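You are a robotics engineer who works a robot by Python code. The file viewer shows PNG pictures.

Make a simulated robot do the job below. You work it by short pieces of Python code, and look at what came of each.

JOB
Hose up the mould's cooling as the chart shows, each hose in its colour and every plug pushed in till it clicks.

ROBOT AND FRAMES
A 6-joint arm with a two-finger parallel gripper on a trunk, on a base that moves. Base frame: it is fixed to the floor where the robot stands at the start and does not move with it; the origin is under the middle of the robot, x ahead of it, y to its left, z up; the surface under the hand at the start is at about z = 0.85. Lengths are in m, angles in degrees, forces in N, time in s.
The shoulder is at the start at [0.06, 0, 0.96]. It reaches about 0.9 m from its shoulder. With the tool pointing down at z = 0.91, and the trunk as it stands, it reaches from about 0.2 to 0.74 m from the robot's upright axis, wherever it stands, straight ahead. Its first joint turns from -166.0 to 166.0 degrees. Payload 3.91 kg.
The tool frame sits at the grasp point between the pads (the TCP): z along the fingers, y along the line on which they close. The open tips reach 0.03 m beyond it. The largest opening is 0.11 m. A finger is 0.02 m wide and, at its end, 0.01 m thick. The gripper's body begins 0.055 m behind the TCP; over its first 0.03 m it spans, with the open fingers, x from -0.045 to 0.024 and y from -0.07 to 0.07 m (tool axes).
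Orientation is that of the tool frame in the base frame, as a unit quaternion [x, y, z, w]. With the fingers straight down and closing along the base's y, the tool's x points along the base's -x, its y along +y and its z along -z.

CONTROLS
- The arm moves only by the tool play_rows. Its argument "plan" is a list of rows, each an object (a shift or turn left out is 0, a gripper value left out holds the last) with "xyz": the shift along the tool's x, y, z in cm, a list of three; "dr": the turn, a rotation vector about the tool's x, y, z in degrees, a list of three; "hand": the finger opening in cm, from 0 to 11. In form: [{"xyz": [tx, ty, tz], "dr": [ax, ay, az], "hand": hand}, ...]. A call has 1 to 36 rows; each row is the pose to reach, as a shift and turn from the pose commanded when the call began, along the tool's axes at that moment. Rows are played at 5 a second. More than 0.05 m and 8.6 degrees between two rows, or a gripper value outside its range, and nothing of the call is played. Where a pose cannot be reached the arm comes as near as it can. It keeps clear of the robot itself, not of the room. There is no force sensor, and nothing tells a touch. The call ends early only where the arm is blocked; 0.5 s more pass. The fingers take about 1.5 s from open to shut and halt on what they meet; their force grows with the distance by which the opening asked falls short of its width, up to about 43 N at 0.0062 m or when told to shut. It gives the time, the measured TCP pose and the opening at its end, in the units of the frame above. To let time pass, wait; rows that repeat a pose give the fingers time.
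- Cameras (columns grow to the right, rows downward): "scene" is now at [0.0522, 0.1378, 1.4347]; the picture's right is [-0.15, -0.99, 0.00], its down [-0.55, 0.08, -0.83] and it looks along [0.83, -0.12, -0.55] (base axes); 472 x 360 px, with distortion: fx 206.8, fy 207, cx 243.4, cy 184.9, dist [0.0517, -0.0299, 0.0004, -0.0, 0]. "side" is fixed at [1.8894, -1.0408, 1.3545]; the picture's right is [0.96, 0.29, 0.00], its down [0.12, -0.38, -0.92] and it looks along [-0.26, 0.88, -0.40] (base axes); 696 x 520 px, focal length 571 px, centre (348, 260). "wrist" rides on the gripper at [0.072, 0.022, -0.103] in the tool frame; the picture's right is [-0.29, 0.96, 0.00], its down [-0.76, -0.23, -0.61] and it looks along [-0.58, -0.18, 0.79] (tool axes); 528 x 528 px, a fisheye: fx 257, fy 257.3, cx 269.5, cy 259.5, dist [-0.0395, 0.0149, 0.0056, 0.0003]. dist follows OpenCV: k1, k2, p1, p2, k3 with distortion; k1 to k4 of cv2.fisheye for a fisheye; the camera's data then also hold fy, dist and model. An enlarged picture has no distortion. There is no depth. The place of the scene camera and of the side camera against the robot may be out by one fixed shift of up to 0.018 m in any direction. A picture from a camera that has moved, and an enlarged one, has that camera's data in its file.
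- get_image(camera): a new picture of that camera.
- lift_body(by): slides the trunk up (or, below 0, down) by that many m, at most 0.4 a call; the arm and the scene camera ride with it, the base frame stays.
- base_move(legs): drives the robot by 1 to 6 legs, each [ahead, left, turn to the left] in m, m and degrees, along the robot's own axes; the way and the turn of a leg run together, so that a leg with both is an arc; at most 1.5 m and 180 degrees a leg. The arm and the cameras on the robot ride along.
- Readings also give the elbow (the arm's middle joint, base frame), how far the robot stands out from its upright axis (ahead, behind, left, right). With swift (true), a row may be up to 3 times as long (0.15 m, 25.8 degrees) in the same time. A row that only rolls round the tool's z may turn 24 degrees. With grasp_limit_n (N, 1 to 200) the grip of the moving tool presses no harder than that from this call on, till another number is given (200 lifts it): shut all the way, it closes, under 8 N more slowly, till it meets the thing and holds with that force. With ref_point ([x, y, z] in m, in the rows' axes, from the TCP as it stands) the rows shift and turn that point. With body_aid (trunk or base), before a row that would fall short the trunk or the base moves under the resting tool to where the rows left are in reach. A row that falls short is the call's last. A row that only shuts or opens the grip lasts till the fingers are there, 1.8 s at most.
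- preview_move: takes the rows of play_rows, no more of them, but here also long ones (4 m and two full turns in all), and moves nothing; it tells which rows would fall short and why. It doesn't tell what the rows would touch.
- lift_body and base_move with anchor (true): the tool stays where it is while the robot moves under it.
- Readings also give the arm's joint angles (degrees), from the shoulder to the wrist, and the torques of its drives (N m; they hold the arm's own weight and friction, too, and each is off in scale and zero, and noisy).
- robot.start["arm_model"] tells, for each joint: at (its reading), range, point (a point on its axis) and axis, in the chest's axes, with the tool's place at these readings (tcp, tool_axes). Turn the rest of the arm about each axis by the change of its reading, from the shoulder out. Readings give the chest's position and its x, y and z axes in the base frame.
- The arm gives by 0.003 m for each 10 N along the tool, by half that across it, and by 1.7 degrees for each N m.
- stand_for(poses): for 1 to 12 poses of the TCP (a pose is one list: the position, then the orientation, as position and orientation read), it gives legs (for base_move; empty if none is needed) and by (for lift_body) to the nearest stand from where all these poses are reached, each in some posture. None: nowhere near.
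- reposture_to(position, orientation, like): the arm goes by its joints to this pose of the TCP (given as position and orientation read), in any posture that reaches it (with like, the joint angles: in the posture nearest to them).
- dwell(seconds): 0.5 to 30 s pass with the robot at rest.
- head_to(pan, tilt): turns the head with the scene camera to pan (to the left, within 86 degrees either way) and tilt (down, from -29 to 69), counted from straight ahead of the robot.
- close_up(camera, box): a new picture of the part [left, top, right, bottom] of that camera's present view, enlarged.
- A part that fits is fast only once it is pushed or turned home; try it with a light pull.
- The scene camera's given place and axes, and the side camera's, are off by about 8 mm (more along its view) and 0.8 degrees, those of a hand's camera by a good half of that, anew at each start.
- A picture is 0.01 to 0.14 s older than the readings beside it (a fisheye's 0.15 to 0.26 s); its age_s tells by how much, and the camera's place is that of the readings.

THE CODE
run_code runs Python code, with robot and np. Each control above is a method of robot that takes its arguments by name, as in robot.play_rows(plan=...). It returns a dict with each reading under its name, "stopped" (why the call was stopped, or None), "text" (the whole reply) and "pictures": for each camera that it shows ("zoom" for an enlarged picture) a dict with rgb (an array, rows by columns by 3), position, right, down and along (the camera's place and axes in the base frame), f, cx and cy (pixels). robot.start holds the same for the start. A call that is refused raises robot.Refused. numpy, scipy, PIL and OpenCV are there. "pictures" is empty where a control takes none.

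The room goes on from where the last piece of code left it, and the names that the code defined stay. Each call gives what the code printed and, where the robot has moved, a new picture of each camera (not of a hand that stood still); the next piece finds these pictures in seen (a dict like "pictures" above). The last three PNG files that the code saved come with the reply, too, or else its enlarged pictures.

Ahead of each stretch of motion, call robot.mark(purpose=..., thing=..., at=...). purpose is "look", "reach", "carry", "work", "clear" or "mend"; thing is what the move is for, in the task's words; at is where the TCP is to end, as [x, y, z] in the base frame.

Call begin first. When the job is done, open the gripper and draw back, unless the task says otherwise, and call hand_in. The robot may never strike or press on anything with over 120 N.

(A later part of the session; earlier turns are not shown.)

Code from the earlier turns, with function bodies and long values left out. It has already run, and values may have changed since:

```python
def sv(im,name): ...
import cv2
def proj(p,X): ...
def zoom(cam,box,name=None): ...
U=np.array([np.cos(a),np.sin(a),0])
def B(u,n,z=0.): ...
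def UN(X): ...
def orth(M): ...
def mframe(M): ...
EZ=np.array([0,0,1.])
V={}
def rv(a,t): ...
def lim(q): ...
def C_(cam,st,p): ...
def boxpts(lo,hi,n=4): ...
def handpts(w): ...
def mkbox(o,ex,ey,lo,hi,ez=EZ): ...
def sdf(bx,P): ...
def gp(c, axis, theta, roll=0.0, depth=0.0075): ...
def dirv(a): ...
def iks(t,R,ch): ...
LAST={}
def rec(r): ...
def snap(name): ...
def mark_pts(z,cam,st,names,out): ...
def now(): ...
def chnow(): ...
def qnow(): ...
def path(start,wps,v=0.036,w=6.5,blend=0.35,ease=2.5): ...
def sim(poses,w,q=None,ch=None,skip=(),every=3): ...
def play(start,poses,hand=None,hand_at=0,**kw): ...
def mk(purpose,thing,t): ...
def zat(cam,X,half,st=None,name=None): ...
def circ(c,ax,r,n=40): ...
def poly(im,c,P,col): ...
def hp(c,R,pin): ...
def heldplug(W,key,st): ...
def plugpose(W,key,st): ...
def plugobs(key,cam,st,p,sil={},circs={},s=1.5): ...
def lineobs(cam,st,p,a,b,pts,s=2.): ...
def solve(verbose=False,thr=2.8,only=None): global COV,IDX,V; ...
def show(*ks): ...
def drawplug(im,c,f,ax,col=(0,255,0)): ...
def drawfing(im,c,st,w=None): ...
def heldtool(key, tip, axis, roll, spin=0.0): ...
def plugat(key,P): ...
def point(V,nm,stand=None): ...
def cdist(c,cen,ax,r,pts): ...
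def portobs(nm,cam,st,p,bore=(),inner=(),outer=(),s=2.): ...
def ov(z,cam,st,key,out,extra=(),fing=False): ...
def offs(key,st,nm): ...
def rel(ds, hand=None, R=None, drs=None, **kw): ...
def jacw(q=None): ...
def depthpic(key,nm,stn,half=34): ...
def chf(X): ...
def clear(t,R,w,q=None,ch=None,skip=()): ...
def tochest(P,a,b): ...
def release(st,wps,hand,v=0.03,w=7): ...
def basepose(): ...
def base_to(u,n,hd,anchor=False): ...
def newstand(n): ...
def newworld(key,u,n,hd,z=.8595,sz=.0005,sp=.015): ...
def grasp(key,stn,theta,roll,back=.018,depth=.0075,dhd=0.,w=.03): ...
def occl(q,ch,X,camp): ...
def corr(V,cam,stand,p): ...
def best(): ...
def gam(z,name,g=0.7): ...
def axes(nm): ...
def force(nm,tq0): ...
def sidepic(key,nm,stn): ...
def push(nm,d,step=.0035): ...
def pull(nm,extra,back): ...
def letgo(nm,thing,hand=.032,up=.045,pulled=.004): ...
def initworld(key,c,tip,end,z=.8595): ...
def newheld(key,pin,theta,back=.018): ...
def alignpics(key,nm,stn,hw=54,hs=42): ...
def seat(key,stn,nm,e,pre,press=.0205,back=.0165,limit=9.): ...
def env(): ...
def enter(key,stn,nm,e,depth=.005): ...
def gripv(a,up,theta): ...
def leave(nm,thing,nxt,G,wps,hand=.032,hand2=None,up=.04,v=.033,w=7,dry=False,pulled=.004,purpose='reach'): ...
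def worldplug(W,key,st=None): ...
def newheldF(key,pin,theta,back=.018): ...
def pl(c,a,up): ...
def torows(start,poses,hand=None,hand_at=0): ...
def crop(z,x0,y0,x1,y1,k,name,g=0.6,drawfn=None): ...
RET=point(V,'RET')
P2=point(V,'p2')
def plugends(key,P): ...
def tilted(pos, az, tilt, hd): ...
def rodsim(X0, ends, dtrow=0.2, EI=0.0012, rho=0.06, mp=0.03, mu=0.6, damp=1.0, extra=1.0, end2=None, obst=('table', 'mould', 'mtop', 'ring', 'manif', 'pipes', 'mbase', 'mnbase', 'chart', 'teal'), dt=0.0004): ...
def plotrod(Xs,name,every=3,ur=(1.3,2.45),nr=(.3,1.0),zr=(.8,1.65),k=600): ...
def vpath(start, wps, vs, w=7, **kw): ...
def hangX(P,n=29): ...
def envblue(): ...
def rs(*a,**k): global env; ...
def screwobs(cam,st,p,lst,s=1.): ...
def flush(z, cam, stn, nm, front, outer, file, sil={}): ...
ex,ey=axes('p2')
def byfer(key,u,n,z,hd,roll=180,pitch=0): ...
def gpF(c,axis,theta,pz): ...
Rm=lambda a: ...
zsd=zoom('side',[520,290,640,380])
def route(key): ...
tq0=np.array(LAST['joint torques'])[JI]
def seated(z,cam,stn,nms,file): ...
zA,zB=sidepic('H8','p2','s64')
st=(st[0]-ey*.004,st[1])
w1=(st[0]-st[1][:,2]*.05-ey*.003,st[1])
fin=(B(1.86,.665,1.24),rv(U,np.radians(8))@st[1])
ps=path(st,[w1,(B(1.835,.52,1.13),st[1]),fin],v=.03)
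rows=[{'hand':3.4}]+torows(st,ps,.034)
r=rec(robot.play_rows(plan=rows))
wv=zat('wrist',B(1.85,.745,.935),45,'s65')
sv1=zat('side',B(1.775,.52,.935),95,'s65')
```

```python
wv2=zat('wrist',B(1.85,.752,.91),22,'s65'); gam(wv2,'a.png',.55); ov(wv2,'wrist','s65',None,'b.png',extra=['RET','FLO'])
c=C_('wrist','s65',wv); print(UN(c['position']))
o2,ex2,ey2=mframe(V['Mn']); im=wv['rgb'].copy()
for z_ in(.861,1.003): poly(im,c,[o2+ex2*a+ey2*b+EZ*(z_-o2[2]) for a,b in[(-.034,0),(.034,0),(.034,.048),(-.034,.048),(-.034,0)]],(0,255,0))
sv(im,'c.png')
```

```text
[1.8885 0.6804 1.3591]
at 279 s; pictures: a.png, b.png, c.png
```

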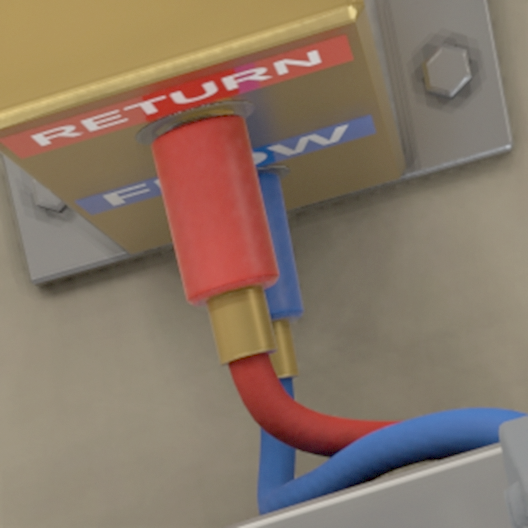

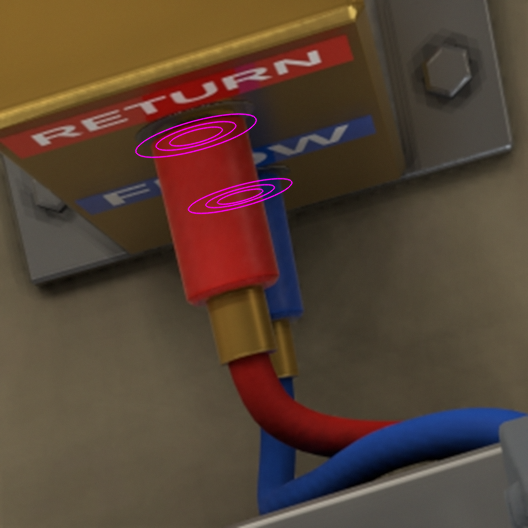

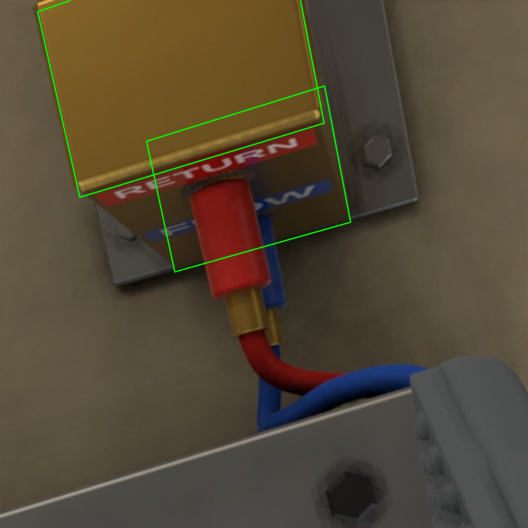

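```python
c=C_('wrist','s65',wv2); g=V['ring']; sc=c['f']/((RET-c['position'])@c['along']); print('px/mm',sc/1000, g, V['ringM'])
def ends_(X,r):
    P=np.array([proj(c,p) for p in circ(X,ey2,r,121)]); d=proj(c,X+ex2*.01)-proj(c,X); d/=np.linalg.norm(d); s=P@d; return P[s.argmin()],P[s.argmax()]
for nm,ringpx,ferpx in[('RET',[(138,136),(253,106)],[(223,363),(274,349)]),('FLO',[None,(288,167)],[None,(298,375)])]:
    X=point(V,nm); ax2=proj(c,X-ey2*.001)-proj(c,X); a=ends_(X-ey2*g[3],g[2]); b=ends_(X+ey2*V['len'][2],V['rad'][2])
    for i in(0,1):
        if ringpx[i]: print(nm,'gap mm',round(((np.array(ferpx[i])-b[i])-(np.array(ringpx[i])-a[i]))@ax2/(ax2@ax2),2))
za=zat('side',RET,22,'s65'); gam(za,'a.png'); zb=zat('side',P2-ey*.012,30,'s65'); gam(zb,'b.png'); zc=zat('side',point(V,'p6')-ey*.015,32,'s65'); seated(zc,'side','s65',['p6'],'c.png')
```

```text
px/mm 5.344127735383065 [ 0.005   0.0076  0.0115 -0.0001] [ 0.0047  0.0072  0.0111 -0.0003]
RET gap mm 1.9
RET gap mm 1.38
FLO gap mm 1.19
at 279 s; pictures: a.png, b.png, c.png
```

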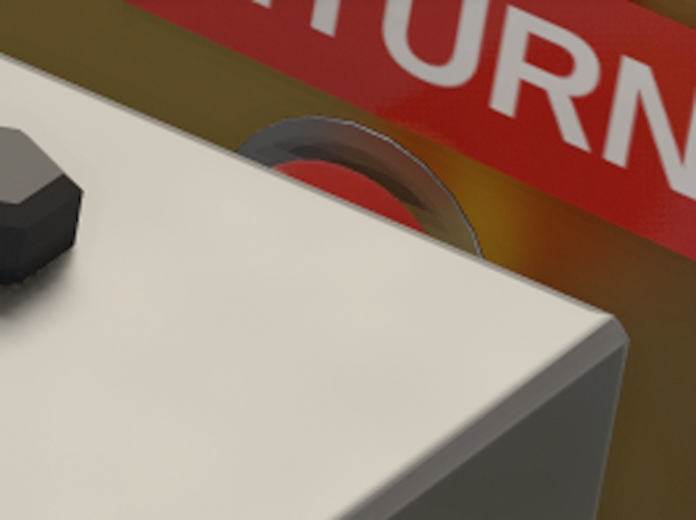

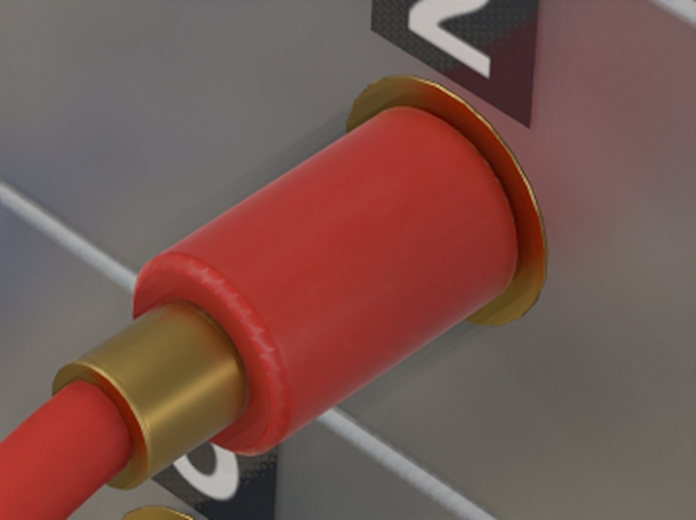

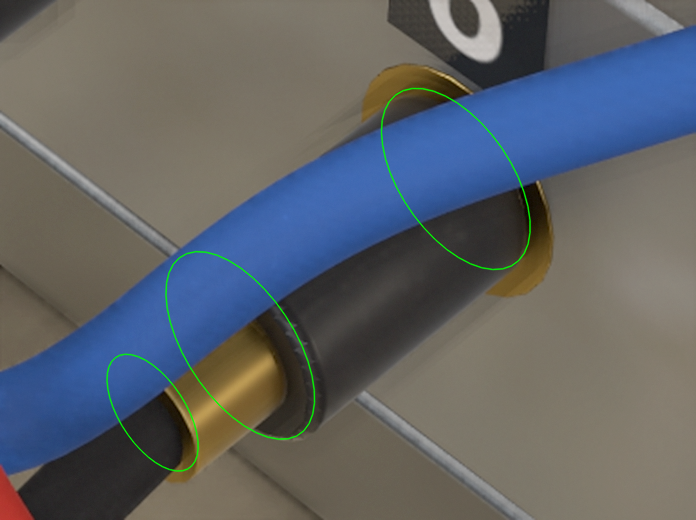

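```python
znow=zoom('side',[520,290,640,380])
A_=zsd['rgb'][270:370,230:370]; B2=znow['rgb'][270:370,230:370]
sv(cv2.resize(np.clip((np.concatenate([A_,B2],0)/255.)**.6*255,0,255).astype(np.uint8),None,fx=5,fy=5,interpolation=cv2.INTER_CUBIC),'a.png')
crop(za,220,90,500,280,3,'b.png'); crop(zb,330,60,570,340,3,'c.png')
```

```text
at 279 s; pictures: a.png, b.png, c.png
```

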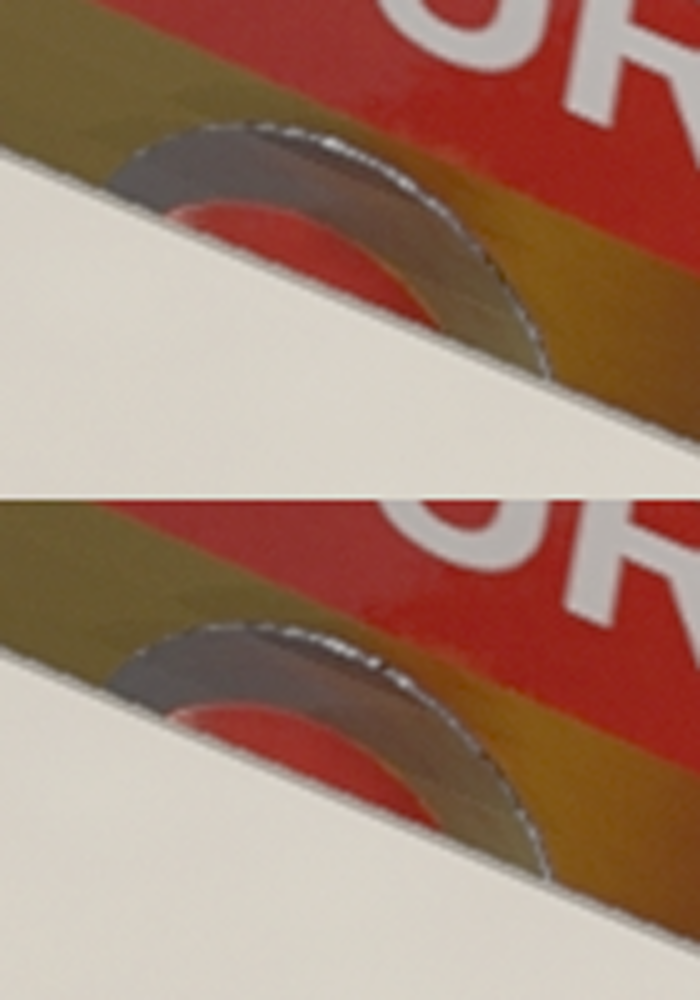

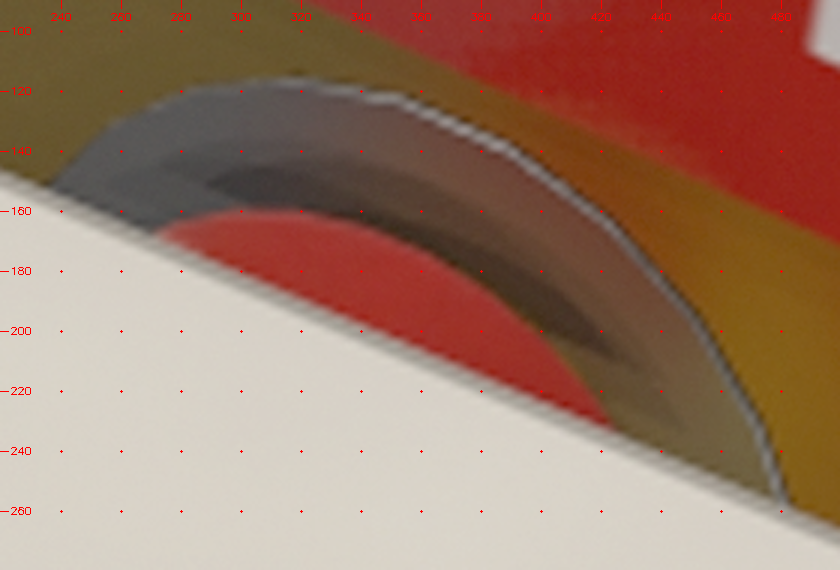

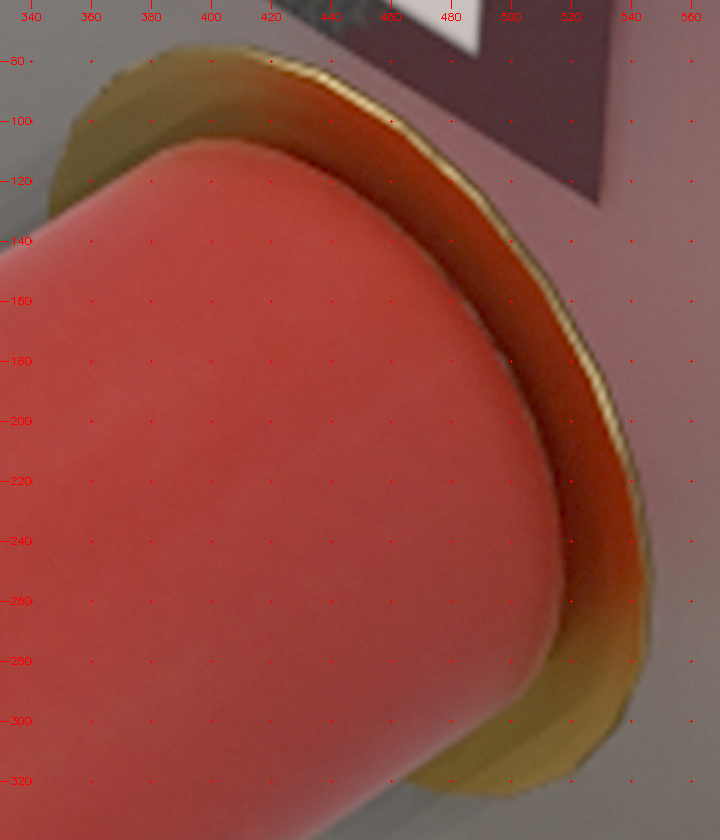

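```python
flush(za,'side','s65','RET',[(290,161),(310,159),(350,166),(385,187),(408,211),(422,230)],[(238,152),(260,129),(315,115),(385,136),(450,193),(482,257)],'a.png')
flush(zb,'side','s65','p2',[(402,105.5),(440,118),(480,155),(508,205),(517,250),(510,282)],[(346,128),(362,92),(402,74),(460,97),(520,165),(547,255),(535,305),(495,325)],'b.png')
```

```text
gap mm 1.85 shift [0.1 0.1] [ 1.7 -1.4 -1.6 -0.5  0.3  1.4  1.7  1.2 -1.  -0.9  0.2  0.1]
gap mm 0.78 shift [0.2 0.1] [-4.5 -3.2 -3.  -1.4 -1.3 -1.7 -4.6 -4.7 -1.1 -0.3  0.5  0.6 -0.  -0.6]
at 279 s; pictures: a.png, b.png
```

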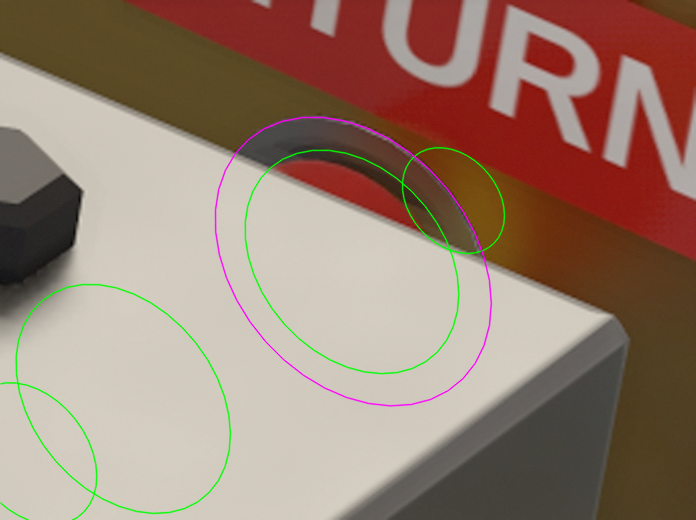

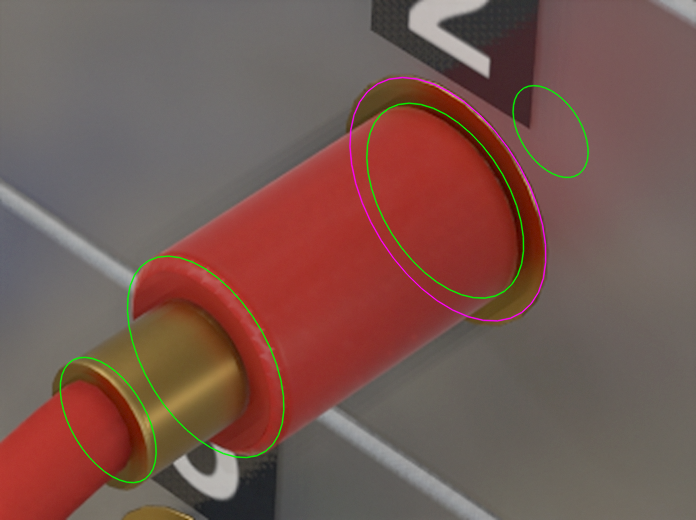

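Request:
hand_in()

```text
Handed in.
```

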